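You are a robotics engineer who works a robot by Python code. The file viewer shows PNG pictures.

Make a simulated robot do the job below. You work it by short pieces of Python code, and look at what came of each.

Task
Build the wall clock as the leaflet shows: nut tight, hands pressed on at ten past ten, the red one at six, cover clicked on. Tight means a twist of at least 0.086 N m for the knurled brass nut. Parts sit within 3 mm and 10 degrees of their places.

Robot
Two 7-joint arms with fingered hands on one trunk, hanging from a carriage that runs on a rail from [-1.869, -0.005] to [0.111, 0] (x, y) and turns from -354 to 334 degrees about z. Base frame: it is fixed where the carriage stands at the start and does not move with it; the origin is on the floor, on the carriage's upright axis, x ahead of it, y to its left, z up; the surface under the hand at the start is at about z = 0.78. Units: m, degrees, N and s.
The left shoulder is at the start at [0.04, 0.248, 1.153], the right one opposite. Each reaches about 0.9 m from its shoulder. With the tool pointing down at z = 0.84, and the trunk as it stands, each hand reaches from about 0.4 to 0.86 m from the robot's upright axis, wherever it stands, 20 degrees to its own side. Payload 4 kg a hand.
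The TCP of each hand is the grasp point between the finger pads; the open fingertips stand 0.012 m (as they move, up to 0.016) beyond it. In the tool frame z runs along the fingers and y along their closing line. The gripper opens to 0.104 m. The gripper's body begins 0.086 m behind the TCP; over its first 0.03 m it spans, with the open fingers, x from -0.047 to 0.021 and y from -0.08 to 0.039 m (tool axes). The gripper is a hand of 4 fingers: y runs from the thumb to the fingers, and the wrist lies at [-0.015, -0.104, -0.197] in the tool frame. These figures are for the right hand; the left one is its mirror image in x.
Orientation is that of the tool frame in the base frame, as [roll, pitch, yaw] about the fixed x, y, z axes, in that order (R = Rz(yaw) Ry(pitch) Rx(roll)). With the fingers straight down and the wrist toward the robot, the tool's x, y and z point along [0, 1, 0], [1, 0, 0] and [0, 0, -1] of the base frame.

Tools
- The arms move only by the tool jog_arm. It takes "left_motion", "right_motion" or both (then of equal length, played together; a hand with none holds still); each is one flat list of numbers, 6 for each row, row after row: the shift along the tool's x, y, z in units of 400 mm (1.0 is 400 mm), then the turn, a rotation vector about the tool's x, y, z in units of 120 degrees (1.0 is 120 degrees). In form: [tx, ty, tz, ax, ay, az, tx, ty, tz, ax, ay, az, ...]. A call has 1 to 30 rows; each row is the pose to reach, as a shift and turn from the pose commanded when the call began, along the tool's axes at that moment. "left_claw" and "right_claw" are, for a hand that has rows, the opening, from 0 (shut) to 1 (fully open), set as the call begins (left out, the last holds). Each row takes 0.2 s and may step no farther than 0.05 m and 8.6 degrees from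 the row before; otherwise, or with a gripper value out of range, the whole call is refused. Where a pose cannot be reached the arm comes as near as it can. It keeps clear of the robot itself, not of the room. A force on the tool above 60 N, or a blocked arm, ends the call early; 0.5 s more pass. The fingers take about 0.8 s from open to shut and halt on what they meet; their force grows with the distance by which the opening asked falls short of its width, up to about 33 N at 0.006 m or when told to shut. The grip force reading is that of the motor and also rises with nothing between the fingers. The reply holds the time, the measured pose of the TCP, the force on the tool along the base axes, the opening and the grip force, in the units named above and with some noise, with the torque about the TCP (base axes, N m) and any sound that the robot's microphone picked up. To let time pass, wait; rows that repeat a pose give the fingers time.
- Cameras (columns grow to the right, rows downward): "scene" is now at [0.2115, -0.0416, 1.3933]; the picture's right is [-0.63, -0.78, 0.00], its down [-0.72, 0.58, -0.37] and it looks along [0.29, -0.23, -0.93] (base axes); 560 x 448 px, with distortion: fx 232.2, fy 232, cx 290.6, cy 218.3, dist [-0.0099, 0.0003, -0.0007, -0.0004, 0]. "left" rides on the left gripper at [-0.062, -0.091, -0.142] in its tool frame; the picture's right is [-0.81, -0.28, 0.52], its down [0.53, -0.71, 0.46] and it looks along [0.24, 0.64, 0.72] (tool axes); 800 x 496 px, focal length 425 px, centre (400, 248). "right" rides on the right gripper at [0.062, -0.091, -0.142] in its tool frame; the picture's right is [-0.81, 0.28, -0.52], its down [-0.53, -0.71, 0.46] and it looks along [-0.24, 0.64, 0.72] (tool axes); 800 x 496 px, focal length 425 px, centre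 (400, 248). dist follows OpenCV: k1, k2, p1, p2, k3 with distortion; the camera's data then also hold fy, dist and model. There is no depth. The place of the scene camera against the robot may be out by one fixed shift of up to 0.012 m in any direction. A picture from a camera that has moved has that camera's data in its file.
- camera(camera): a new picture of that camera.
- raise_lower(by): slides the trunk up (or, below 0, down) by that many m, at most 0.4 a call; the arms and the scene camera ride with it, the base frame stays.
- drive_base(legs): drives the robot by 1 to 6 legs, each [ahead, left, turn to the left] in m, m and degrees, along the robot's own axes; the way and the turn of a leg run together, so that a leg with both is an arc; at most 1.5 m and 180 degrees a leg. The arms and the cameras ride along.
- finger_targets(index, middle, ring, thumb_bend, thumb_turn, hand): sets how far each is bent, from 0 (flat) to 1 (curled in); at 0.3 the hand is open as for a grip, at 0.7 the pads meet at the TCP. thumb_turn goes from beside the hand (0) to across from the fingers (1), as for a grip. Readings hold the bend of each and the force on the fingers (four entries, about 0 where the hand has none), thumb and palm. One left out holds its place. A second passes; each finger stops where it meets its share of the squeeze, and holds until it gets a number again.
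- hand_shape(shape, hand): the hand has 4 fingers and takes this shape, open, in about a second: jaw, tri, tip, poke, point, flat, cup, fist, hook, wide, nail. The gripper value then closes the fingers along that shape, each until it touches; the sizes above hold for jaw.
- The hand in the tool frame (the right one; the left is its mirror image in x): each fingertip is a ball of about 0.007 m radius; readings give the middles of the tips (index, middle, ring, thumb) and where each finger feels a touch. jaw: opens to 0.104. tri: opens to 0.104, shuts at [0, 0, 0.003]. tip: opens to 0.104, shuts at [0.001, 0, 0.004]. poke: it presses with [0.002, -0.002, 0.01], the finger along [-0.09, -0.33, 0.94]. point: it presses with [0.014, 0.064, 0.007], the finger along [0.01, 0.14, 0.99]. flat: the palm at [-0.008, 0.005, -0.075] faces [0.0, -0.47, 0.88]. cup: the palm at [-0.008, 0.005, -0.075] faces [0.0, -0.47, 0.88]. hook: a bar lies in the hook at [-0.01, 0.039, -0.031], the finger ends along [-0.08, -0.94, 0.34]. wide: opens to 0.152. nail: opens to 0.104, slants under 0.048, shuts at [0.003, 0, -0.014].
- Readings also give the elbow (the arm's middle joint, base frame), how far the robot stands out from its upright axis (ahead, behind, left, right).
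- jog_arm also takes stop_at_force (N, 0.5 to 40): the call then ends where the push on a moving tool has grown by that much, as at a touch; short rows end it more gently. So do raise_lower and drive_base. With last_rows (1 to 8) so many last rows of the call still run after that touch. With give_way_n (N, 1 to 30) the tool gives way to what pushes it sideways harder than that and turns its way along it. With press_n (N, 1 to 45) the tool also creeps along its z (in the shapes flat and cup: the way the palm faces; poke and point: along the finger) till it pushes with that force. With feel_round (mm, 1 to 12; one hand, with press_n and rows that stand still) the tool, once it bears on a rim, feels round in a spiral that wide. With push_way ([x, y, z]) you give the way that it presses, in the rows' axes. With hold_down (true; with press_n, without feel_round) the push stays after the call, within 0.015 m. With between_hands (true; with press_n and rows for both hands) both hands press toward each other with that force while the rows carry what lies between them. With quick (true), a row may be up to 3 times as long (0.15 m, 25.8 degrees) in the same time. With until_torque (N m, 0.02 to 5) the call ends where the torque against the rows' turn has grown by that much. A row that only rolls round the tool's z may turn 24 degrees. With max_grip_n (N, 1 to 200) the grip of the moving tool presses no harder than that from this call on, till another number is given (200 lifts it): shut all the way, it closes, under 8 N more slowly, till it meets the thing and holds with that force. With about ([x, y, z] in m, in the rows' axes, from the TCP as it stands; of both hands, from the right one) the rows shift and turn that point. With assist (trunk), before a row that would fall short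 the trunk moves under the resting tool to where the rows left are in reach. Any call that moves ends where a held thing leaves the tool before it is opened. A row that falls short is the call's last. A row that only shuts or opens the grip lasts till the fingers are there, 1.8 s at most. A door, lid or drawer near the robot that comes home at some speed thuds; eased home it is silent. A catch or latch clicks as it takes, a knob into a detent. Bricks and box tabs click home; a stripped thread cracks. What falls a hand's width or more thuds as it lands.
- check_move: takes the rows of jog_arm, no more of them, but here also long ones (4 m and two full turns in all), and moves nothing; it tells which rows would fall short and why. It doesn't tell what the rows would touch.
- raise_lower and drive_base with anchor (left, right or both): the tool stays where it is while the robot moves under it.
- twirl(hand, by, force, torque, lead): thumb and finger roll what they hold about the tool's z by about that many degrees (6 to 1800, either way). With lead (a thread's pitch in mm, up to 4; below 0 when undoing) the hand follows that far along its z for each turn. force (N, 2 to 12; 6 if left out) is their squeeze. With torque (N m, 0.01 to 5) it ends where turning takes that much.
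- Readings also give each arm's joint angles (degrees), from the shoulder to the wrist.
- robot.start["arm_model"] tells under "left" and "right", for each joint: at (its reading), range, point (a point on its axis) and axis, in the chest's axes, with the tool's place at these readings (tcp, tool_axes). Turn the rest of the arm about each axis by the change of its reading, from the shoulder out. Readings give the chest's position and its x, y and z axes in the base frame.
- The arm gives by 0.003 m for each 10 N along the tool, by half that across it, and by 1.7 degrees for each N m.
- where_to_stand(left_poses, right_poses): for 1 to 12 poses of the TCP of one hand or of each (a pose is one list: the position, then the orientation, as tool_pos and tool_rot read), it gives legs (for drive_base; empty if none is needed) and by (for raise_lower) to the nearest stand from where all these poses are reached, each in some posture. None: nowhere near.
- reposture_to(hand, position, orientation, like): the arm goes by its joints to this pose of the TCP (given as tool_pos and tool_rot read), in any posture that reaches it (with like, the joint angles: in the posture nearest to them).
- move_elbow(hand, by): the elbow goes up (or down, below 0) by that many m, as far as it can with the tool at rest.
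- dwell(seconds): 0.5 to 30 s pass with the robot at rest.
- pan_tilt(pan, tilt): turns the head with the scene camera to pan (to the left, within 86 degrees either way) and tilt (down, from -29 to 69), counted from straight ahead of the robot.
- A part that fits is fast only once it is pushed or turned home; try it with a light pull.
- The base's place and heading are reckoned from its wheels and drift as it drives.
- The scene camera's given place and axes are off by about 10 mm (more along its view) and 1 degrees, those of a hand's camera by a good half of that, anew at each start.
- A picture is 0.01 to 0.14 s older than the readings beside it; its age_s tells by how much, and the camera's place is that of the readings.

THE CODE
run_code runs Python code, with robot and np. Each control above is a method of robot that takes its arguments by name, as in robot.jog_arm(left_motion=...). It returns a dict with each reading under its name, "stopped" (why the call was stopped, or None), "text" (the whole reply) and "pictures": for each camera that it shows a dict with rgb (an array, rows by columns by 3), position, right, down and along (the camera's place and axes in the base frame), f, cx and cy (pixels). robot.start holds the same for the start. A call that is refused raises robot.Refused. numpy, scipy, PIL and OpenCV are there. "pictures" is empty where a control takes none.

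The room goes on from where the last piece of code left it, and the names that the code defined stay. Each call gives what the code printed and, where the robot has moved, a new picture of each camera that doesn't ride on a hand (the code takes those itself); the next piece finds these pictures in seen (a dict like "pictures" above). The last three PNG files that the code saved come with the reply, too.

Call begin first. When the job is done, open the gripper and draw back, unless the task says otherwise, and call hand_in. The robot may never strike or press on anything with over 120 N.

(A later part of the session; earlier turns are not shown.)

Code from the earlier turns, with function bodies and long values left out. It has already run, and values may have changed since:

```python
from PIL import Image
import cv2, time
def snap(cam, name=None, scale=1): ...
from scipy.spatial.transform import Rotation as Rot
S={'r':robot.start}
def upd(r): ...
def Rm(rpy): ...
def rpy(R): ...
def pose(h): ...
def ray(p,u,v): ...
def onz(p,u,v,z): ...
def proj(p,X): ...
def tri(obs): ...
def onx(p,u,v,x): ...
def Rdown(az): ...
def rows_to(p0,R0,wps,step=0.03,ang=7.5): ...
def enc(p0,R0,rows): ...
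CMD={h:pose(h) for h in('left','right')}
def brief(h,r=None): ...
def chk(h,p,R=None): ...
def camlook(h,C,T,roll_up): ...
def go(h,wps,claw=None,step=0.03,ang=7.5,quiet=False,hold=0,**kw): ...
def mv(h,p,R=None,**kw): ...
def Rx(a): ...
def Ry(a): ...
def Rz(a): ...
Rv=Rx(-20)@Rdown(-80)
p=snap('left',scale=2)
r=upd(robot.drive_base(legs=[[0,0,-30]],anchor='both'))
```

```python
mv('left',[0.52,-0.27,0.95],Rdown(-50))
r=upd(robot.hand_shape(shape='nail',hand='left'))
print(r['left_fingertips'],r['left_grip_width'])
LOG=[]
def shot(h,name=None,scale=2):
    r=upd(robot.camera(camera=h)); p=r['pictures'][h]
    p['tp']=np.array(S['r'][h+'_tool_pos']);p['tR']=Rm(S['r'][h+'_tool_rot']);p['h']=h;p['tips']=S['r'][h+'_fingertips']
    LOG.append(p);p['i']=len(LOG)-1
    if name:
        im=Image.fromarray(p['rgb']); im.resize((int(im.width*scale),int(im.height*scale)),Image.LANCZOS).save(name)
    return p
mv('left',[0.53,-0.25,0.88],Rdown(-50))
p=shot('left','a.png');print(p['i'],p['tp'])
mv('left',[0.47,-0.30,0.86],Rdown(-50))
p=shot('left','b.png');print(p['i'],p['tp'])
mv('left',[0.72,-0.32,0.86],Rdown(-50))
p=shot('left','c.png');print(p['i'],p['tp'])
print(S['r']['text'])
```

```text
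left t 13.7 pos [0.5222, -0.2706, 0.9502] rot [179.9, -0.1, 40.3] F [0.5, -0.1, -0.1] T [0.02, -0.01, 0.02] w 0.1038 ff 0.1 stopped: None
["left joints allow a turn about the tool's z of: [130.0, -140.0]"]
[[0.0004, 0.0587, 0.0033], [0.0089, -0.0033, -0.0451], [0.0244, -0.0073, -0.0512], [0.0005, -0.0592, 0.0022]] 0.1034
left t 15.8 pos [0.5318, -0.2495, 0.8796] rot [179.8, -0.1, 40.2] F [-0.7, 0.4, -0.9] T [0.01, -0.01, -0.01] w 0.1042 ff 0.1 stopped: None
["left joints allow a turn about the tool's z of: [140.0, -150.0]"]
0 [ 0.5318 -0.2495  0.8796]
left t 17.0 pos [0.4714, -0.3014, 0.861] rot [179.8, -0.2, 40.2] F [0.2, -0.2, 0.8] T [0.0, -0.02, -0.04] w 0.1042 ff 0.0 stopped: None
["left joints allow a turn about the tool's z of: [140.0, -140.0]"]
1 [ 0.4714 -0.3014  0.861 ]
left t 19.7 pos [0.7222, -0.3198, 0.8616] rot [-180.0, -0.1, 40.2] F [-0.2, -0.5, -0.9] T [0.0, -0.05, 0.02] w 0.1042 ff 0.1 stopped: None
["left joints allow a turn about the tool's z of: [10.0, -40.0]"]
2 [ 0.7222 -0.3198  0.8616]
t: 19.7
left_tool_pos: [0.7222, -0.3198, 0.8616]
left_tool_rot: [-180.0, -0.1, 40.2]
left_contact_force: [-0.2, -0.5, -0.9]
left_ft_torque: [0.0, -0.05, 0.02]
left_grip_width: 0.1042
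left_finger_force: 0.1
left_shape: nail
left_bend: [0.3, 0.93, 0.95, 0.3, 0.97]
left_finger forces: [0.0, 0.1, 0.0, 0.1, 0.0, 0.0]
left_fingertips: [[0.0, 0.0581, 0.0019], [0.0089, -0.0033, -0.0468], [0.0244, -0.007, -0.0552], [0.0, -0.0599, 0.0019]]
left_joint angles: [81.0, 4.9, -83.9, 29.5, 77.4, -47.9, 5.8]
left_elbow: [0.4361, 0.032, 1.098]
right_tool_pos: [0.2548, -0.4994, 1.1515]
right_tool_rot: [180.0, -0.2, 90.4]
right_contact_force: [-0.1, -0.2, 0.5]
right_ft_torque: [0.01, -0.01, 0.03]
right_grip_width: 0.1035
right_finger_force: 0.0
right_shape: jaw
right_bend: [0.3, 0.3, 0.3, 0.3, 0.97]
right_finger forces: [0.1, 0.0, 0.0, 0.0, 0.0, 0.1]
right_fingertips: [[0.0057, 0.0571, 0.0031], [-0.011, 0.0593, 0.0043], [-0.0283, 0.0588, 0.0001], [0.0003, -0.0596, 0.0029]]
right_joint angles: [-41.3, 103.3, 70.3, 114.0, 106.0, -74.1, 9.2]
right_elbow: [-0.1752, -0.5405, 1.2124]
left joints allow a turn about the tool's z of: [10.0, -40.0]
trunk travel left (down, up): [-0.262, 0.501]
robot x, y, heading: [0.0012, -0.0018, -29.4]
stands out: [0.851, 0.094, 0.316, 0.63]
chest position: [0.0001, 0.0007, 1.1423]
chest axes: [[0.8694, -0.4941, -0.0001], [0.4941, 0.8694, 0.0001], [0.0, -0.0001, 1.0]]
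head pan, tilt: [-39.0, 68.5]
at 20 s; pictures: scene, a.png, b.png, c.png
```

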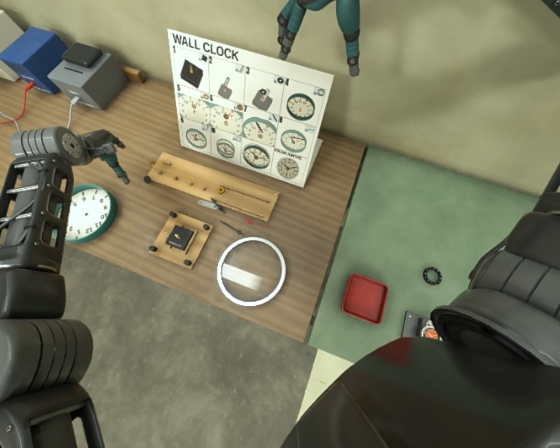

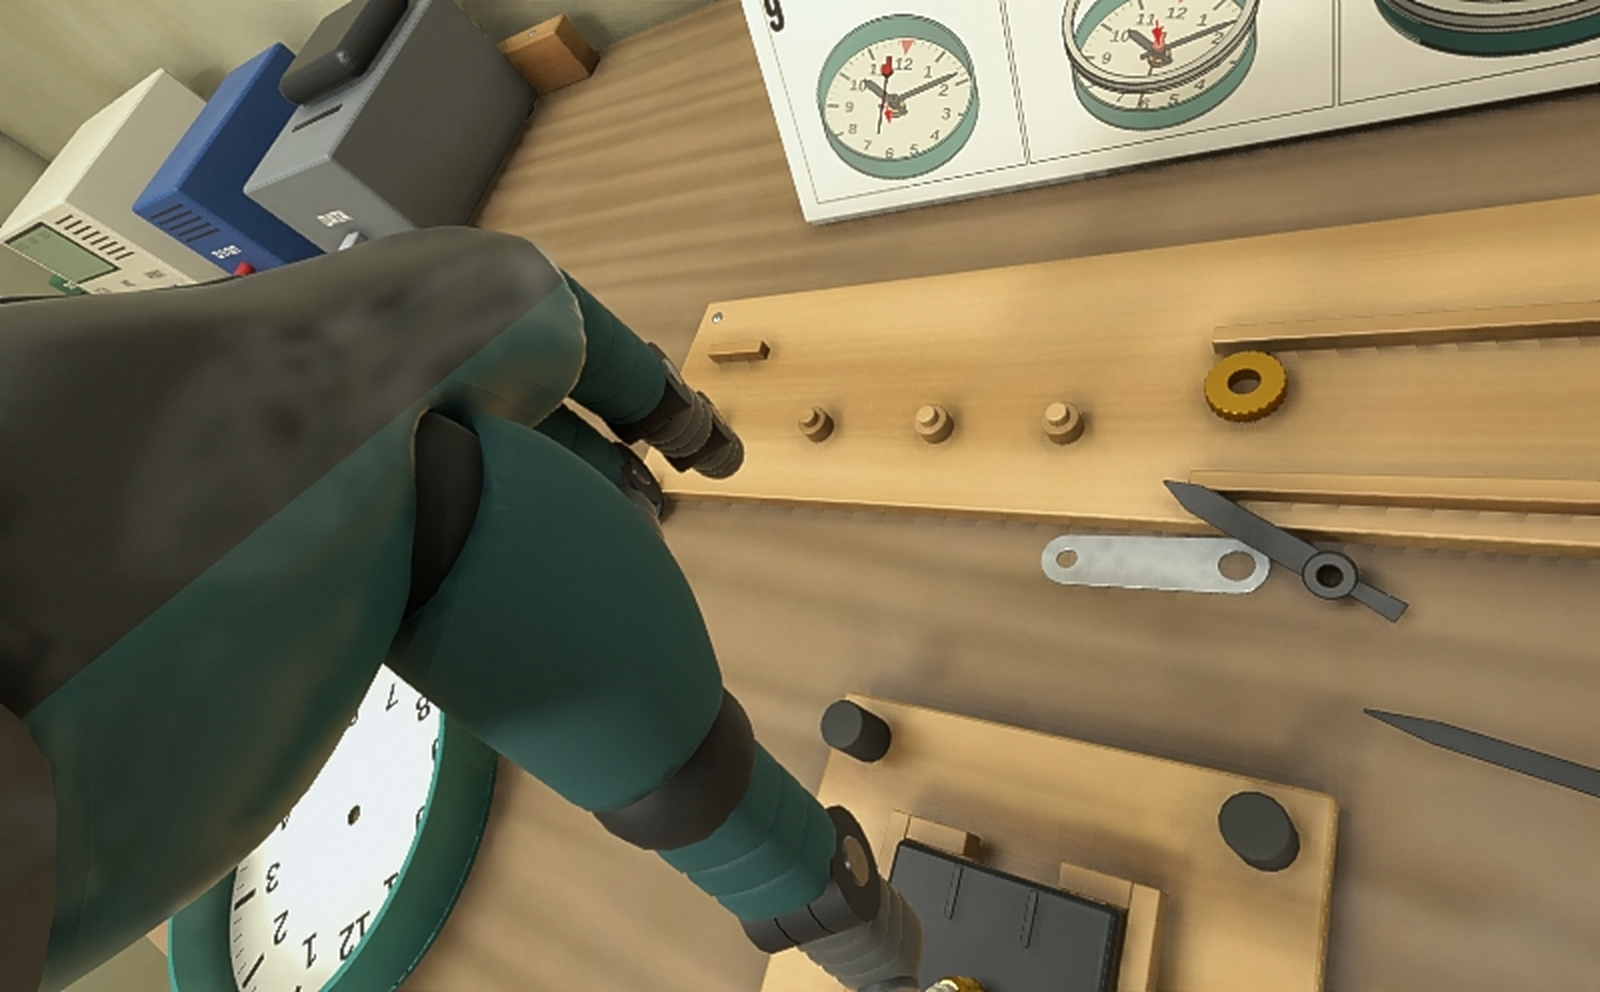

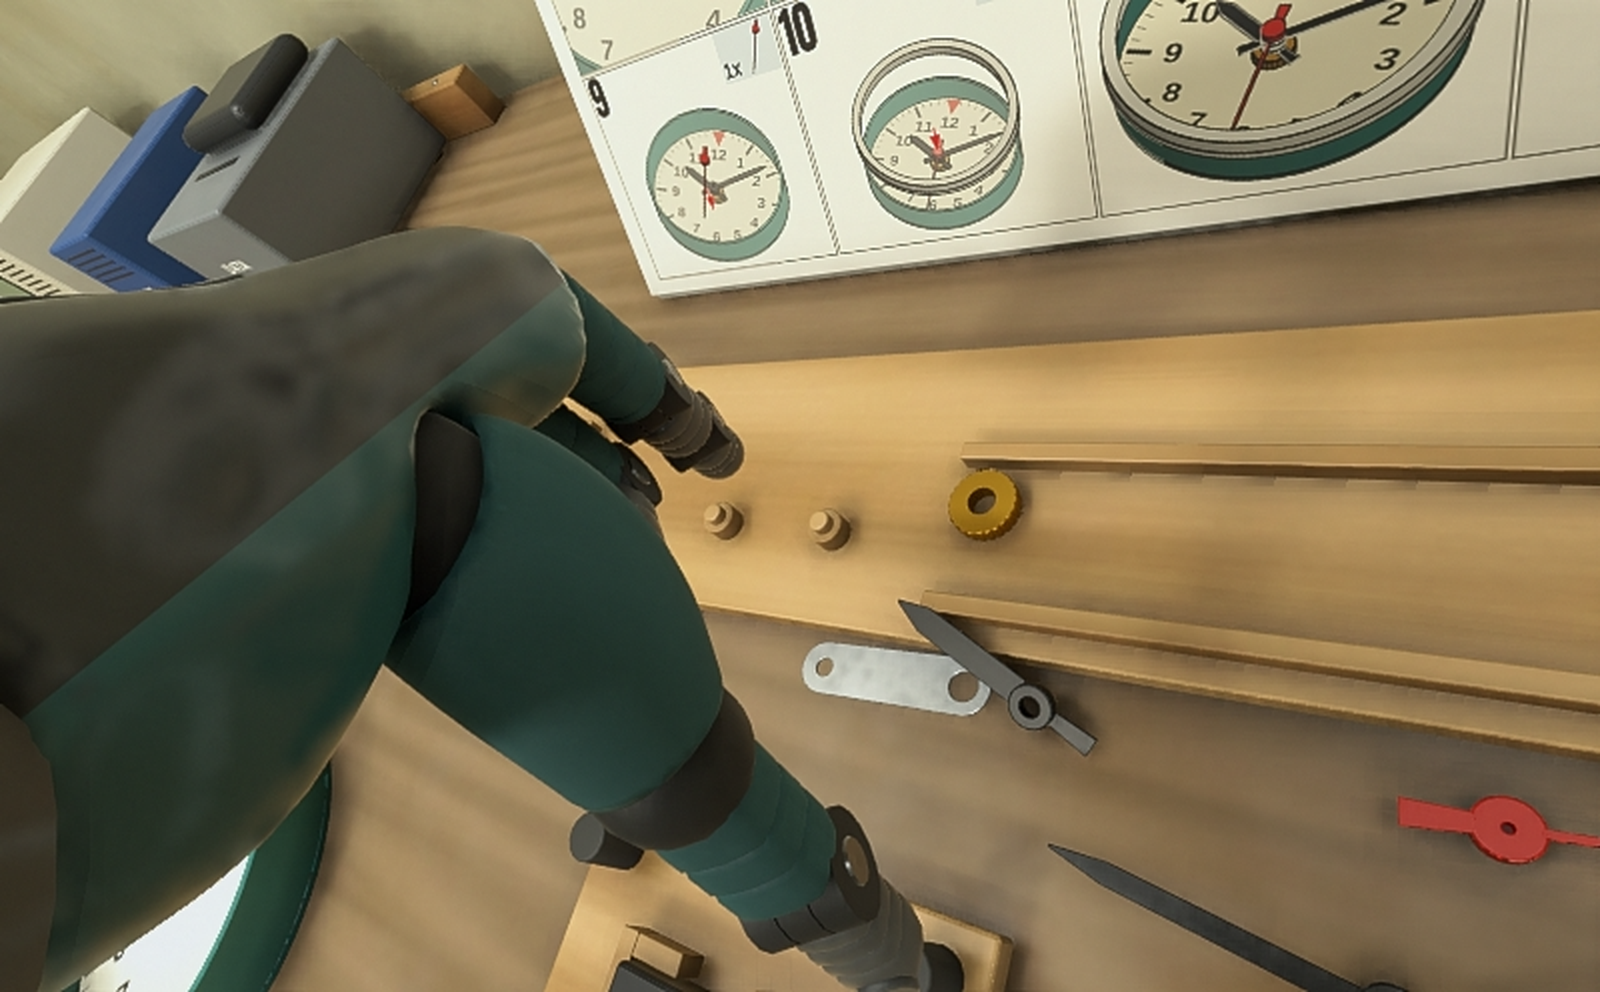

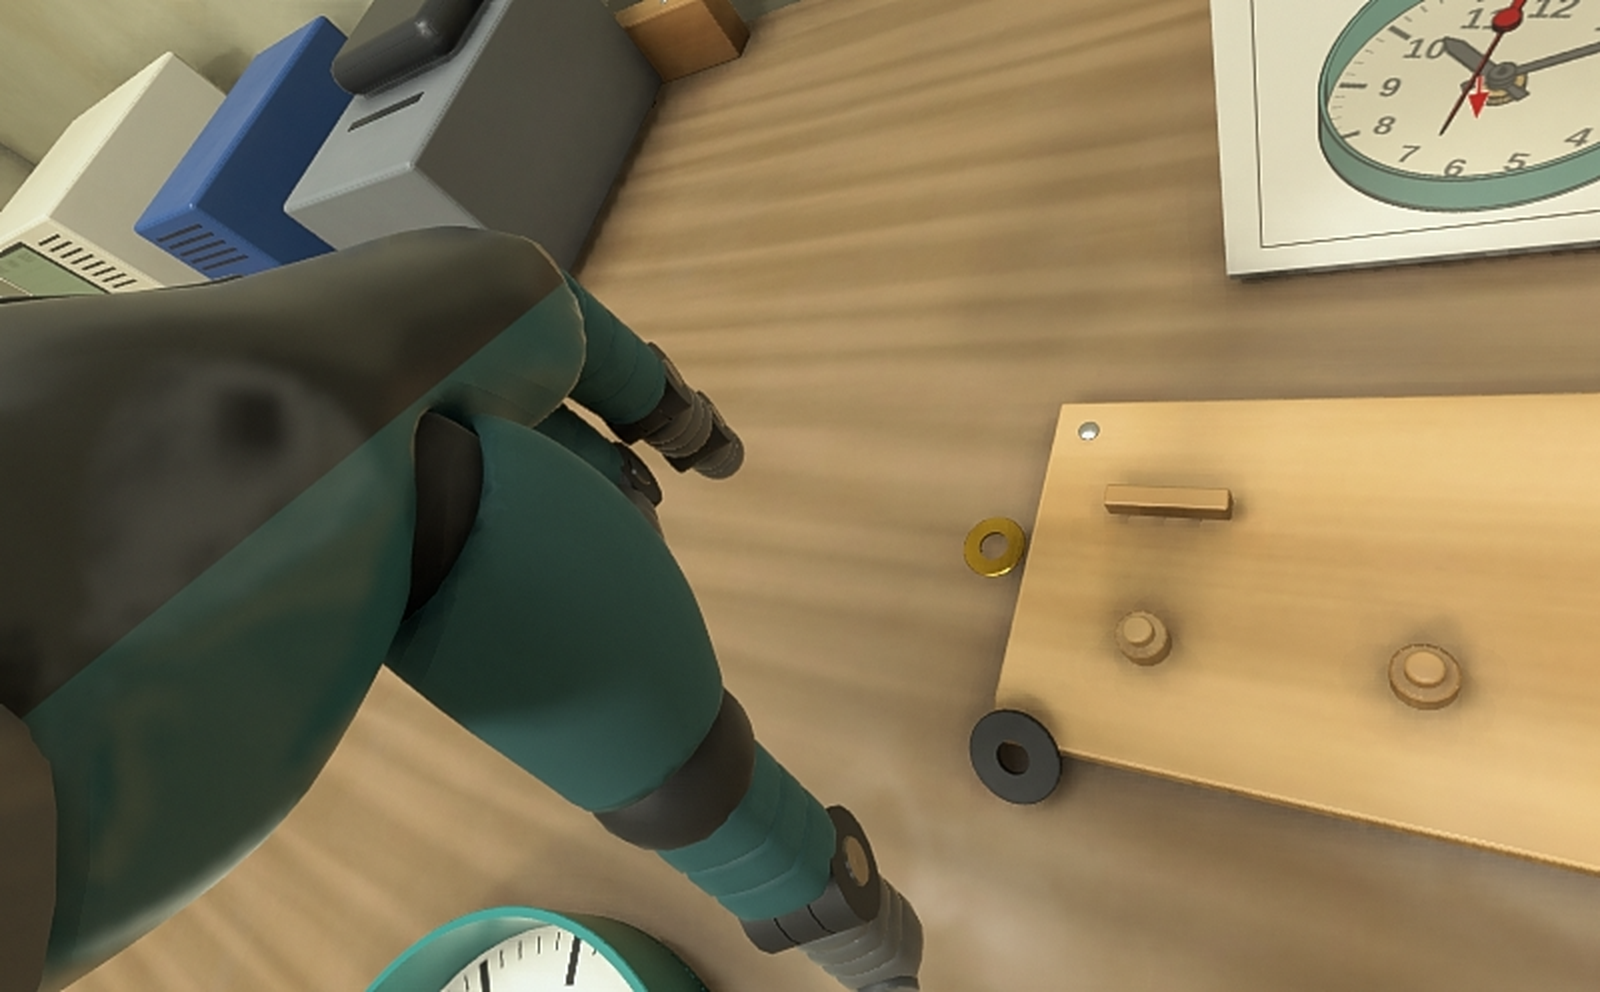

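```python
def nominal(p):
    Rc=np.array([p['right'],p['down'],p['along']]).T
    return p['tR'].T@(p['position']-p['tp']),p['tR'].T@Rc
for q in LOG: print(*nominal(q))
CAM={'left':nominal(LOG[0])}
def lookpose(h,T,R,dist,px=None):
    c,Rc=CAM[h]
    if px is None: px=(570,280) if h=='left' else (230,280)
    d=np.array([(px[0]-400)/424.7,(px[1]-248)/424.7,1]);d/=np.linalg.norm(d)
    return np.array(T)-R@(c+Rc@d*dist)
T=[0.51,-0.25,0.79]
for az in (-110,-80,-50,-20,10,40):
    P=lookpose('left',T,Rdown(az),0.25);print(az,P);
mv('left',[0.6,-0.27,0.89],Rdown(-50))
for i,az in enumerate((-80,-110,-50,-20,10,40)):
    P=lookpose('left',T,Rdown(az),0.25)
    mv('left',P,Rdown(az),hold=2)
    p=shot('left',f'v{i}.png',1)
ims=[Image.fromarray(q['rgb']) for q in LOG[-6:]]
def sheet(ims,name,cols=2):
    w,h=ims[0].size;n=len(ims);W=Image.new('RGB',(w*cols,h*((n+cols-1)//cols)))
    for i,m in enumerate(ims):W.paste(m,((i%cols)*w,(i//cols)*h))
    W.save(name)
import os
for i in range(6): os.remove(f'v{i}.png')
sheet(ims,'a.png')
```

```text
[-0.0613 -0.0906 -0.1422] [[-0.811   0.5318  0.2438]
 [-0.2735 -0.7129  0.6456]
 [ 0.5172  0.4569  0.7237]]
[-0.0606 -0.0905 -0.1414] [[-0.8118  0.5304  0.244 ]
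 [-0.2731 -0.7142  0.6444]
 [ 0.5161  0.4566  0.7247]]
[-0.0621 -0.0906 -0.1437] [[-0.8102  0.5336  0.243 ]
 [-0.275  -0.712   0.6462]
 [ 0.5177  0.4566  0.7235]]
-110 [ 0.5837 -0.2544  0.8712]
-80 [ 0.576  -0.217   0.8712]
-50 [ 0.5506 -0.1884  0.8712]
-20 [ 0.5144 -0.1763  0.8712]
10 [ 0.477  -0.184   0.8712]
40 [ 0.4484 -0.2094  0.8712]
left t 21.7 pos [0.5994, -0.2709, 0.8901] rot [-180.0, -0.1, 40.2] F [0.1, -0.4, 0.4] T [-0.01, 0.01, 0.0] w 0.1042 ff 0.1 stopped: None
["left joints allow a turn about the tool's z of: [90.0, -110.0]"]
left t 23.1 pos [0.5772, -0.2176, 0.8709] rot [179.7, -0.1, 10.1] F [-0.4, -0.9, -0.1] T [0.01, 0.02, 0.02] w 0.1042 ff 0.1 stopped: None
["left joints allow a turn about the tool's z of: [90.0, -180.0]"]
left t 24.5 pos [0.5851, -0.2531, 0.8694] rot [-179.9, 0.3, -20.1] F [0.1, 0.5, -0.3] T [-0.04, 0.0, -0.04] w 0.1042 ff 0.0 stopped: None
["left joints allow a turn about the tool's z of: [40.0, -180.0]"]
left t 26.7 pos [0.5513, -0.1881, 0.871] rot [-179.9, 0.0, 40.3] F [-0.2, 0.2, -0.5] T [0.0, 0.01, -0.01] w 0.1042 ff 0.1 stopped: None
["left joints allow a turn about the tool's z of: [190.0, -140.0]"]
left t 28.1 pos [0.5161, -0.1759, 0.8699] rot [179.9, 0.3, 70.2] F [0.7, 0.2, 0.4] T [0.01, 0.04, -0.03] w 0.1042 ff 0.0 stopped: None
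["left joints allow a turn about the tool's z of: [230.0, -100.0]"]
left t 29.4 pos [0.4787, -0.1841, 0.8709] rot [179.9, 0.1, 100.1] F [0.0, 0.0, 0.9] T [-0.03, 0.03, 0.0] w 0.1042 ff 0.1 stopped: None
["left joints allow a turn about the tool's z of: [270.0, -60.0]"]
left t 31.0 pos [0.4503, -0.2103, 0.8704] rot [-179.8, -0.1, 130.0] F [0.1, 0.9, -0.4] T [0.03, 0.02, 0.0] w 0.1042 ff 0.0 stopped: None
["left joints allow a turn about the tool's z of: [300.0, -30.0]"]
at 31 s; pictures: scene, a.png
```

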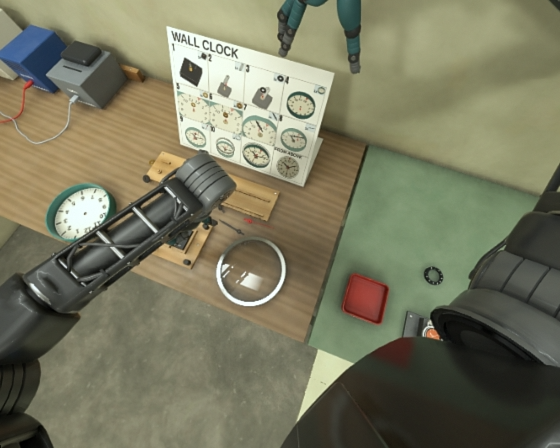

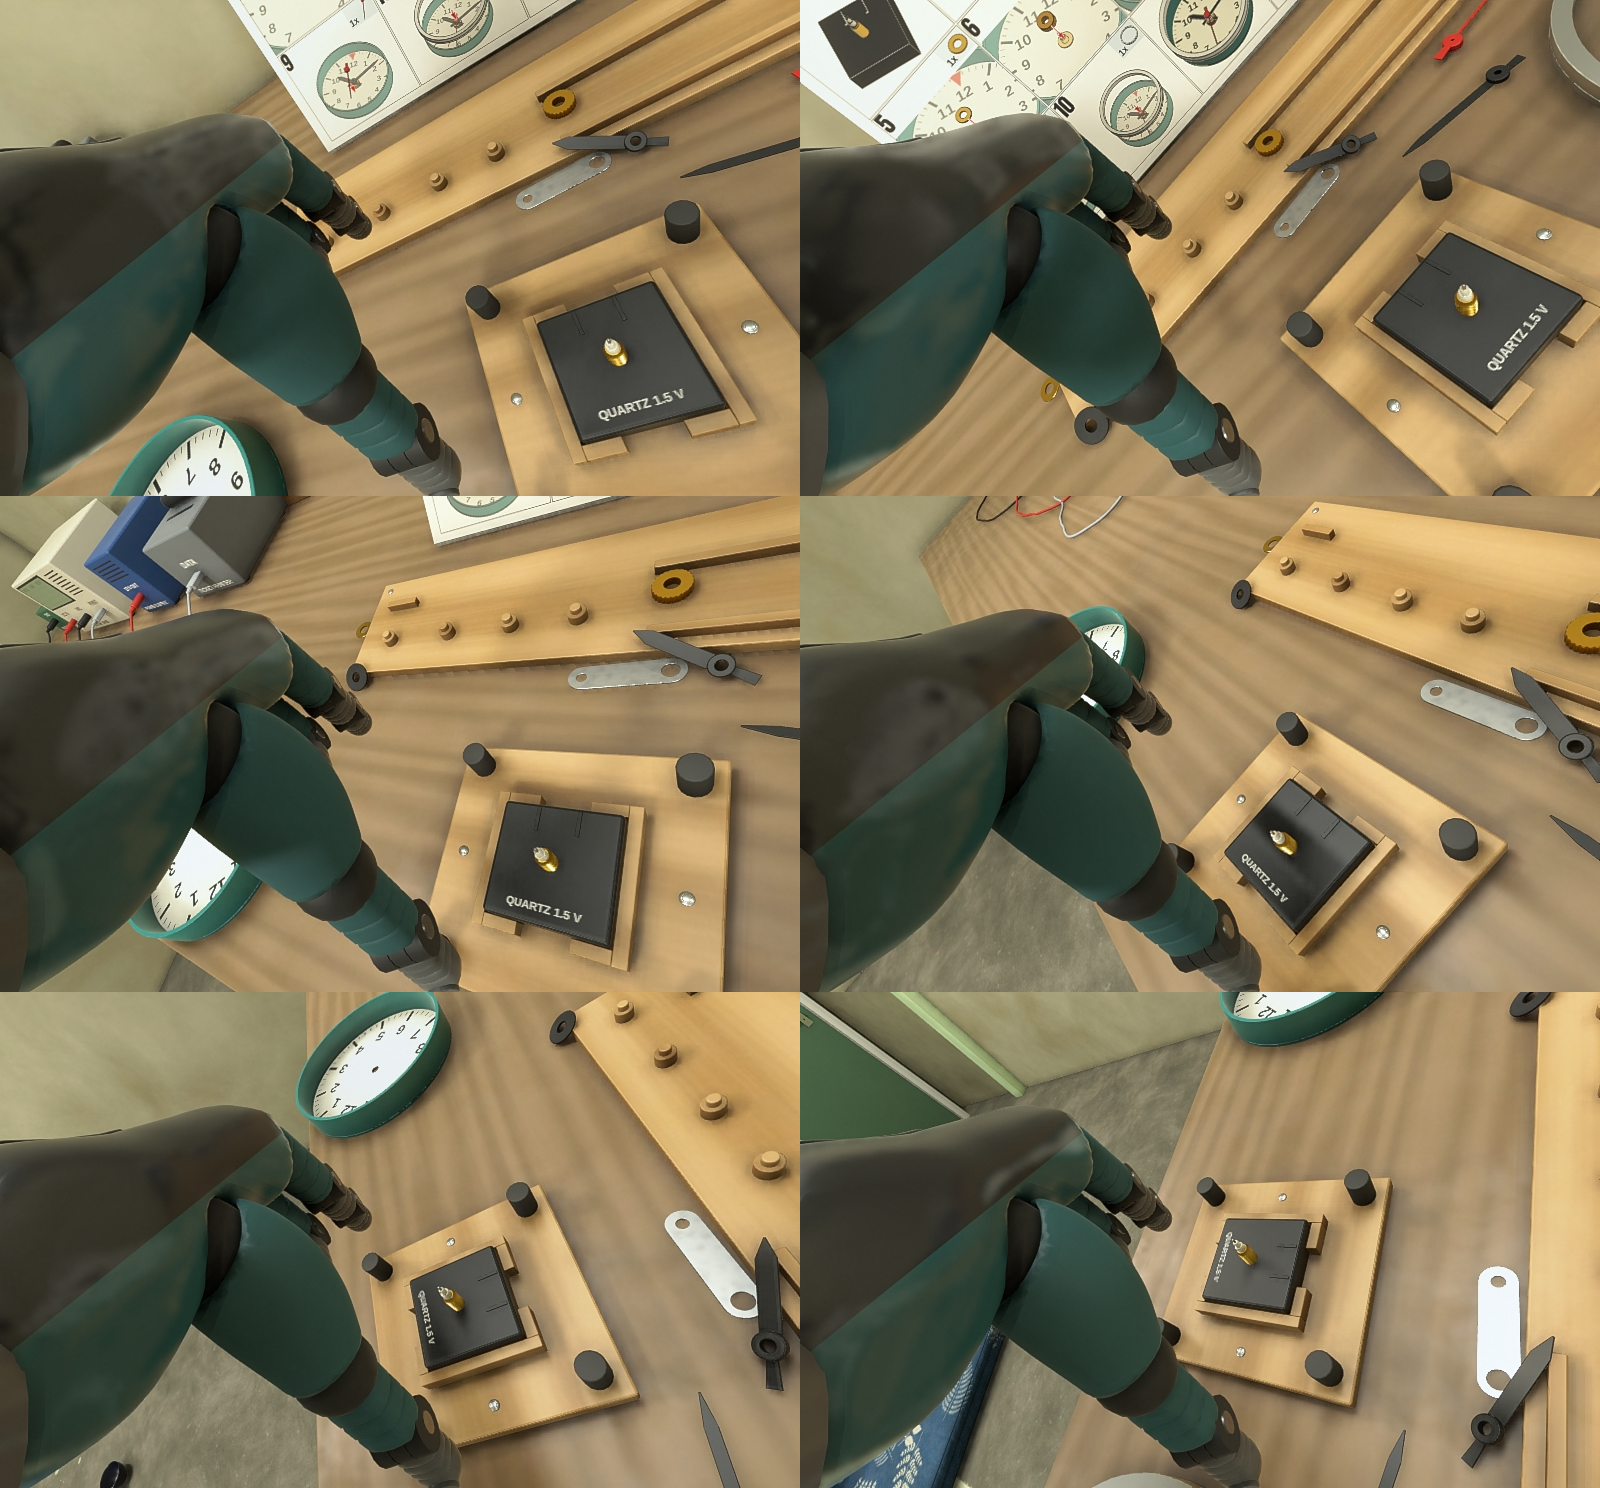

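```python
from scipy.optimize import least_squares
rr=robot.camera(camera='left');print([k for k in rr if rr[k] is not None]);print(rr['text'])
def rawcam(p): return np.array(p['position']),np.array([p['right'],p['down'],p['along']]).T
def orth(R):
    U,_,V=np.linalg.svd(R);return U@V
CAL={'left':np.zeros(6),'right':np.zeros(6)}
def cam(p,cal=None):
    if cal is None: cal=CAL[p['h']]
    c,R=rawcam(p);R=orth(R)
    c2,R2=c+R@cal[:3],R@Rot.from_rotvec(cal[3:6]).as_matrix()
    if 'fix' in p: 
        c2=c2+p['fix'][:3];R2=Rot.from_rotvec(p['fix'][3:]).as_matrix()@R2
    return c2,R2
def P(p,X,cal=None):
    c,R=cam(p,cal);d=(np.array(X,float)-c)@R
    return np.stack([400+424.7*d[...,0]/d[...,2],248+424.7*d[...,1]/d[...,2]],-1)
def RAY(p,u,v):
    c,R=cam(p);d=R@np.array([(u-400)/424.7,(v-248)/424.7,1]);return c,d/np.linalg.norm(d)
def ONZ(p,u,v,z):
    o,d=RAY(p,u,v);return o+d*(z-o[2])/d[2]
def TRI(obs):
    A=np.zeros((3,3));b=np.zeros(3)
    for p,u,v in obs:
        if isinstance(p,int):p=LOG[p]
        o,d=RAY(p,u,v);M=np.eye(3)-np.outer(d,d);A+=M;b+=M@o
    X=np.linalg.solve(A,b)
    return X,np.round([P(LOG[p] if isinstance(p,int) else p,X)-[u,v] for p,u,v in obs],1).tolist()
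OBS={
'hs':{3:(528,198),4:(486,226),5:(581,181),6:(637,195),7:(682,231),8:(698,289),0:(533,279),1:(412,333)},
'sA':{3:(517,399),4:(594,406),5:(464,354),6:(441,303),7:(451,249),8:(482,205)},
'sB':{3:(750,327),4:(744,234),5:(687,403),6:(583,436),7:(495,413),8:(441,359)},
'mt':{3:(681,177),4:(603,157),5:(741,230),6:(751,320),7:(700,399),8:(605,438),0:(682.5,355.5),1:(524.5,423)},
'ht':{3:(553,143),4:(485,171),5:(634,135),6:(714,171),7:(766,245),8:(753,343),0:(582,240.5),1:(449.5,300.5)},
'lc':{3:(330,150),5:(435,48),0:(403.5,110.5),1:(326.5,147.5),2:(614,137.5)},
'rw':{4:(291,425),5:(356,181),6:(441,98),7:(563,35),2:(506,378.5)}}
def BA(OBS,h='left',sig=0.6):
    names=list(OBS)
    X0=np.array([TRI([(i,*uv) for i,uv in OBS[n].items()])[0] for n in names])
    def f(x):
        cal=x[:6];X=x[6:].reshape(-1,3);res=[]
        for k,n in enumerate(names):
            for i,uv in OBS[n].items(): res+=list((P(LOG[i],X[k],cal)-uv)/sig)
        return np.r_[res,cal[:3]/0.006,cal[3:]/0.01]
    s=least_squares(f,np.r_[CAL[h],X0.ravel()],loss='soft_l1',x_scale=0.001)
    cov=np.linalg.inv(s.jac.T@s.jac)
    print('cal',s.x[:3]*1000,np.degrees(s.x[3:6]),'sd',np.sqrt(np.diag(cov))[:3]*1000,np.degrees(np.sqrt(np.diag(cov))[3:6]),'rms',np.sqrt(np.mean(s.fun[:-6]**2))*sig)
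    CAL[h]=s.x[:6]
    for n in names: print(n,*TRI([(i,*uv) for i,uv in OBS[n].items()]))
BA(OBS)
```

```text
['text', 'taken', 'pictures']
taken
cal [ 0.683  -0.1165 -4.7392] [-0.3255  0.1286  0.4724] sd [3.6886 3.1844 5.0788] [0.1593 0.2211 0.1175] rms 1.2897005644837647
hs [ 0.5113 -0.3116  0.7891] [[-0.3, 0.5], [-2.5, 0.2], [2.6, 1.5], [0.6, -0.6], [0.4, -0.9], [-2.8, -1.3], [1.5, -0.4], [-0.3, 0.4]]
sA [ 0.5538 -0.193   0.7982] [[-0.7, 0.3], [-2.5, -1.4], [0.5, 2.2], [1.3, -0.0], [0.1, 0.1], [-0.9, -0.8]]
sB [ 0.4504 -0.1939  0.7974] [[0.1, 0.3], [-2.7, -0.4], [1.6, 3.3], [1.8, -0.0], [0.2, -1.3], [-0.9, -0.6]]
mt [ 0.4348 -0.2812  0.7868] [[-0.5, 1.1], [-1.7, -0.3], [3.2, 2.6], [1.9, -0.6], [-0.2, -0.1], [-1.6, -1.9], [0.5, -0.9], [-0.7, -0.8]]
ht [ 0.4838 -0.3315  0.8034] [[-0.5, 0.4], [-2.4, 0.3], [2.5, 0.9], [-0.1, -0.3], [-1.1, -0.5], [-2.7, 0.0], [1.5, -0.5], [-0.3, -0.2]]
lc [ 0.6639 -0.465   0.7944] [[-1.4, 2.0], [1.3, -1.0], [0.7, -0.6], [-0.7, -0.2], [1.6, 0.3]]
rw [ 0.6956 -0.3182  0.7942] [[-0.7, 1.2], [1.7, 0.7], [0.2, -0.3], [-0.5, -1.9], [1.0, 0.4]]
at 31 s; pictures: none, as the robot has not moved
```

```python
def gray(p): return cv2.cvtColor(p['rgb'],cv2.COLOR_RGB2GRAY).astype(np.float32)
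ref=LOG[8]
for k in range(6):
    r=upd(robot.dwell(seconds=0.5))
    q=robot.camera(camera='left')['pictures']['left']
    sh=cv2.phaseCorrelate(gray(ref)[150:450,380:780],gray(q)[150:450,380:780])[0]
    print(r['left_tool_pos'],r['left_tool_rot'],q['position'],np.degrees(Rot.from_matrix(orth(rawcam(q)[1])@orth(rawcam(ref)[1]).T).as_rotvec()),np.round(sh,2),r['chest position'],r['left_joint angles'])
print(ref['position'],CMD['left'][0])
```

```text
[0.4503, -0.2101, 0.8705] [-179.9, 0.0, 129.9] [ 0.42   -0.3156  1.0141] [-0.0038  0.0028 -0.0548] [-0.84  0.03] [-0.0006, -0.0001, 1.1376] [87.7, 12.2, -97.9, 93.5, 68.7, -114.0, 148.6]
[0.4504, -0.21, 0.8705] [-179.9, 0.0, 129.9] [ 0.42   -0.3156  1.0141] [ 0.0072  0.0027 -0.0546] [-0.62  0.12] [-0.0006, -0.0001, 1.1376] [87.7, 12.2, -97.9, 93.5, 68.7, -114.0, 148.6]
[0.4504, -0.21, 0.8705] [-179.9, 0.0, 130.0] [ 0.42   -0.3156  1.0141] [ 0.0072  0.0027 -0.0546] [-0.63  0.12] [-0.0006, -0.0001, 1.1376] [87.7, 12.2, -97.9, 93.5, 68.7, -114.0, 148.6]
[0.4504, -0.21, 0.8705] [-179.9, 0.1, 129.8] [ 0.42   -0.3156  1.0141] [ 0.0051  0.0027 -0.0555] [-0.66  0.05] [-0.0006, -0.0001, 1.1376] [87.7, 12.2, -97.9, 93.5, 68.7, -114.0, 148.6]
[0.4504, -0.2101, 0.8705] [-179.9, 0.1, 129.8] [ 0.42   -0.3156  1.0141] [ 0.0049  0.0052 -0.0555] [-0.67  0.01] [-0.0006, -0.0001, 1.1376] [87.7, 12.2, -97.9, 93.5, 68.7, -114.0, 148.6]
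[0.4504, -0.2101, 0.8705] [-179.9, 0.1, 129.8] [ 0.42   -0.3156  1.0141] [ 0.0051  0.0027 -0.0555] [-0.69  0.04] [-0.0006, -0.0001, 1.1376] [87.7, 12.2, -97.9, 93.5, 68.7, -114.0, 148.6]
[ 0.42   -0.3159  1.014 ] [ 0.4484 -0.2094  0.8712]
at 34 s; pictures: scene
```

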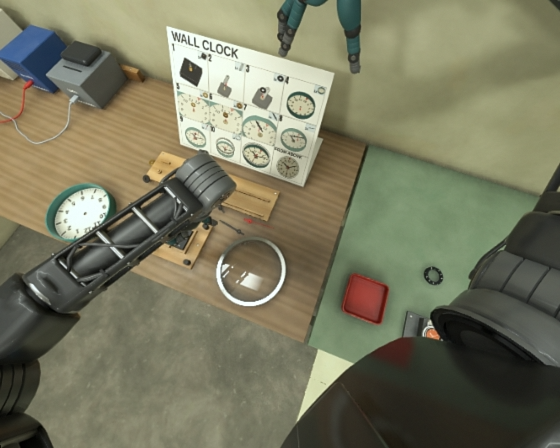

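```python
def shot(h,name=None,scale=2,wait=0.6):
    if wait: upd(robot.dwell(seconds=max(0.5,wait)))
    p=robot.camera(camera=h)['pictures'][h]
    p['tp']=np.array(S['r'][h+'_tool_pos']);p['tR']=Rm(S['r'][h+'_tool_rot']);p['h']=h;p['tips']=S['r'][h+'_fingertips'];p['q']=S['r'][h+'_joint angles']
    LOG.append(p);p['i']=len(LOG)-1
    if name:
        im=Image.fromarray(p['rgb']); im.resize((int(im.width*scale),int(im.height*scale)),Image.LANCZOS).save(name)
    return p
def ortho(p,C,half,res=0.0002,ax=None,col=True):
    # view from above: image right = -x... use right=+x, up=+y
    hx,hy=(half,half) if np.isscalar(half) else half
    nx,ny=int(round(2*hx/res)),int(round(2*hy/res))
    a=(np.arange(nx)+0.5)*res-hx;b=hy-(np.arange(ny)+0.5)*res
    ex,ey=(np.array([1,0,0.]),np.array([0,1,0.])) if ax is None else ax
    X=np.array(C)+a[None,:,None]*ex+b[:,None,None]*ey
    uv=(P(p,X)-0.5).astype(np.float32)
    return cv2.remap(p['rgb'],uv[...,0],uv[...,1],cv2.INTER_CUBIC)
def match(a,b,m=15):
    g=lambda x:(lambda y:cv2.GaussianBlur(y,(0,0),1.5)-cv2.GaussianBlur(y,(0,0),12))(cv2.cvtColor(x,cv2.COLOR_RGB2GRAY).astype(np.float32))
    R=cv2.matchTemplate(g(b),g(a)[m:-m,m:-m],cv2.TM_CCOEFF_NORMED)
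    y,x=np.unravel_index(R.argmax(),R.shape);dx=dy=0
    if 0<x<2*m:dx=0.5*(R[y,x-1]-R[y,x+1])/(R[y,x-1]-2*R[y,x]+R[y,x+1])
    if 0<y<2*m:dy=0.5*(R[y-1,x]-R[y+1,x])/(R[y-1,x]-2*R[y,x]+R[y+1,x])
    return np.array([x+dx-m,y+dy-m]),R.max()
P0=np.array([0.55,-0.19,0.875]);R0=Rdown(-50)
mv('left',P0,R0,quiet=True);ref=shot('left')
HS=np.array([0.5113,-0.3116,0.7891])
for d,a in (([.02,0,0],0),([-.02,0,0],0),([0,.02,0],0),([0,-.02,0],0),([0,0,.02],0),([0,0,0],15),([0,0,0],-15)):
    go('left',[(P0+d,Rz(a)@R0),(P0,R0)],quiet=True);q=shot('left')
    s1=match(ortho(ref,HS,0.015),ortho(q,HS,0.015));s2=match(ortho(ref,[0.502,-0.175,0.812],0.02),ortho(q,[0.502,-0.175,0.812],0.02))
    print(d,a,(q['tp']-P0)*1000,rpy(q['tR']).round(1),s1[0]*0.2,round(s1[1],2),s2[0]*.2,round(s2[1],2),q['q'],S['r']['chest position'])
```

```text
[0.02, 0, 0] 0 [ 1.6 -1.4  1.1] [-179.8   -0.3   40. ] [ 1.341  -1.0565] 0.87 [ 1.3125 -1.1402] 0.99 [99.5, 41.9, -110.3, 106.4, 61.2, -50.6, 57.7] [-0.0001, 0.0003, 1.1315]
[-0.02, 0, 0] 0 [ 0.2 -1.7  0.5] [-179.7   -0.2   40.1] [ 1.3733 -0.9912] 0.97 [ 1.4069 -1.192 ] 1.0 [99.0, 42.1, -109.8, 106.5, 61.0, -50.9, 57.5] [-0.0001, 0.0003, 1.1315]
[0, 0.02, 0] 0 [ 1.  -0.4  0.9] [-179.7   -0.2   40.1] [1.1722 0.8919] 0.88 [1.1168 0.5488] 0.99 [97.9, 42.1, -109.4, 106.3, 60.0, -50.8, 57.7] [0.0, -0.0012, 1.1386]
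[0, -0.02, 0] 0 [-0.1  0.3  1.2] [-179.7   -0.2   40.1] [1.1397 2.1247] 0.87 [1.0225 0.8279] 0.98 [97.4, 42.3, -108.9, 106.4, 59.8, -51.1, 57.4] [0.0, -0.0012, 1.1386]
[0, 0, 0.02] 0 [0.1 0.8 1.4] [-179.7   -0.2   40.1] [1.2072 2.0802] 0.96 [1.0134 0.8026] 0.98 [97.5, 42.4, -109.1, 106.4, 59.7, -50.9, 57.5] [0.0016, -0.0003, 1.1395]
[0, 0, 0] 15 [1.5 0.  0.1] [180.   0.  40.] [0.7555 0.8077] 0.97 [0.9112 0.4197] 0.99 [97.5, 42.6, -109.1, 106.5, 59.6, -50.5, 57.5] [0.0001, 0.0005, 1.1384]
[0, 0, 0] -15 [ 1.4 -0.3  0.4] [-180.    -0.1   40.1] [1.6482 1.4974] 0.95 [1.7608 1.234 ] 0.99 [96.8, 42.5, -108.8, 106.3, 59.1, -50.5, 57.7] [0.0003, 0.0009, 1.1431]
at 50 s; pictures: scene
```

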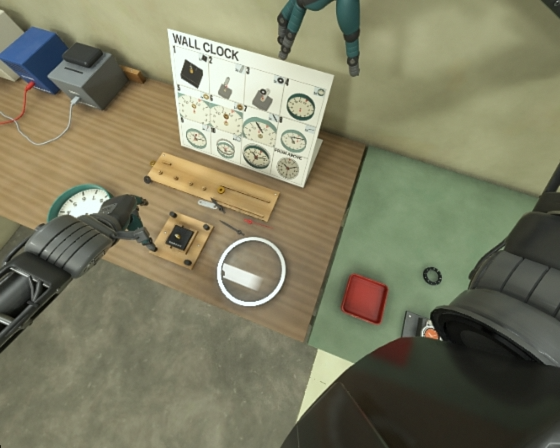

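```python
from PIL import ImageDraw
def crop(p,c,half=40,scale=6,grid=10,marks=()):
    if isinstance(p,int):p=LOG[p]
    if len(c)==3:c=P(p,c)
    hx,hy=(half,half) if np.isscalar(half) else half
    x0,y0=int(round(c[0]-hx)),int(round(c[1]-hy))
    im=Image.fromarray(p['rgb']).crop((x0,y0,x0+2*hx,y0+2*hy)).resize((2*hx*scale,2*hy*scale),Image.BICUBIC)
    d=ImageDraw.Draw(im)
    if grid:
        for x in range((x0//grid+1)*grid,x0+2*hx,grid):
            d.line([((x-x0)*scale,0),((x-x0)*scale,7)],fill=(0,255,255));d.text(((x-x0)*scale+2,7),str(x),fill=(0,255,255))
        for y in range((y0//grid+1)*grid,y0+2*hy,grid):
            d.line([(0,(y-y0)*scale),(7,(y-y0)*scale)],fill=(0,255,255));d.text((9,(y-y0)*scale-5),str(y),fill=(0,255,255))
    d.text((im.width-30,im.height-14),'#%d'%p.get('i',-1),fill=(255,255,0))
    for m in marks:
        m=np.array(m,float)
        if m.ndim==1:
            if len(m)==3:m=P(p,m)
            x,y=(m[0]-x0)*scale,(m[1]-y0)*scale
            d.line([(x-5,y),(x+5,y)],fill=(255,0,255));d.line([(x,y-5),(x,y+5)],fill=(255,0,255))
        else:
            if m.shape[1]==3:m=P(p,m)
            for u,v in m:
                x,y=(u-x0)*scale,(v-y0)*scale;d.ellipse([x-.8,y-.8,x+.8,y+.8],fill=(0,255,0))
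    return im
SH=TRI([(3,611,342),(4,665,286),(5,539,353),(6,473,335),(7,442,297),(8,436,246)]);print(SH)
sheet([crop(i,SH[0]-[0,0,0.008],30,8) for i in range(3,9)],'a.png',3)
sheet([crop(i,[0.468,-0.312,0.795],65,4) for i in (0,1,3,5,7,8)],'b.png',3)
```

```text
(array([ 0.5019, -0.194 ,  0.8366]), [[-2.8, -1.4], [-5.3, -0.4], [-1.7, 2.7], [1.9, 1.6], [-0.6, -1.0], [-2.3, 2.7]])
at 50 s; pictures: a.png, b.png
```

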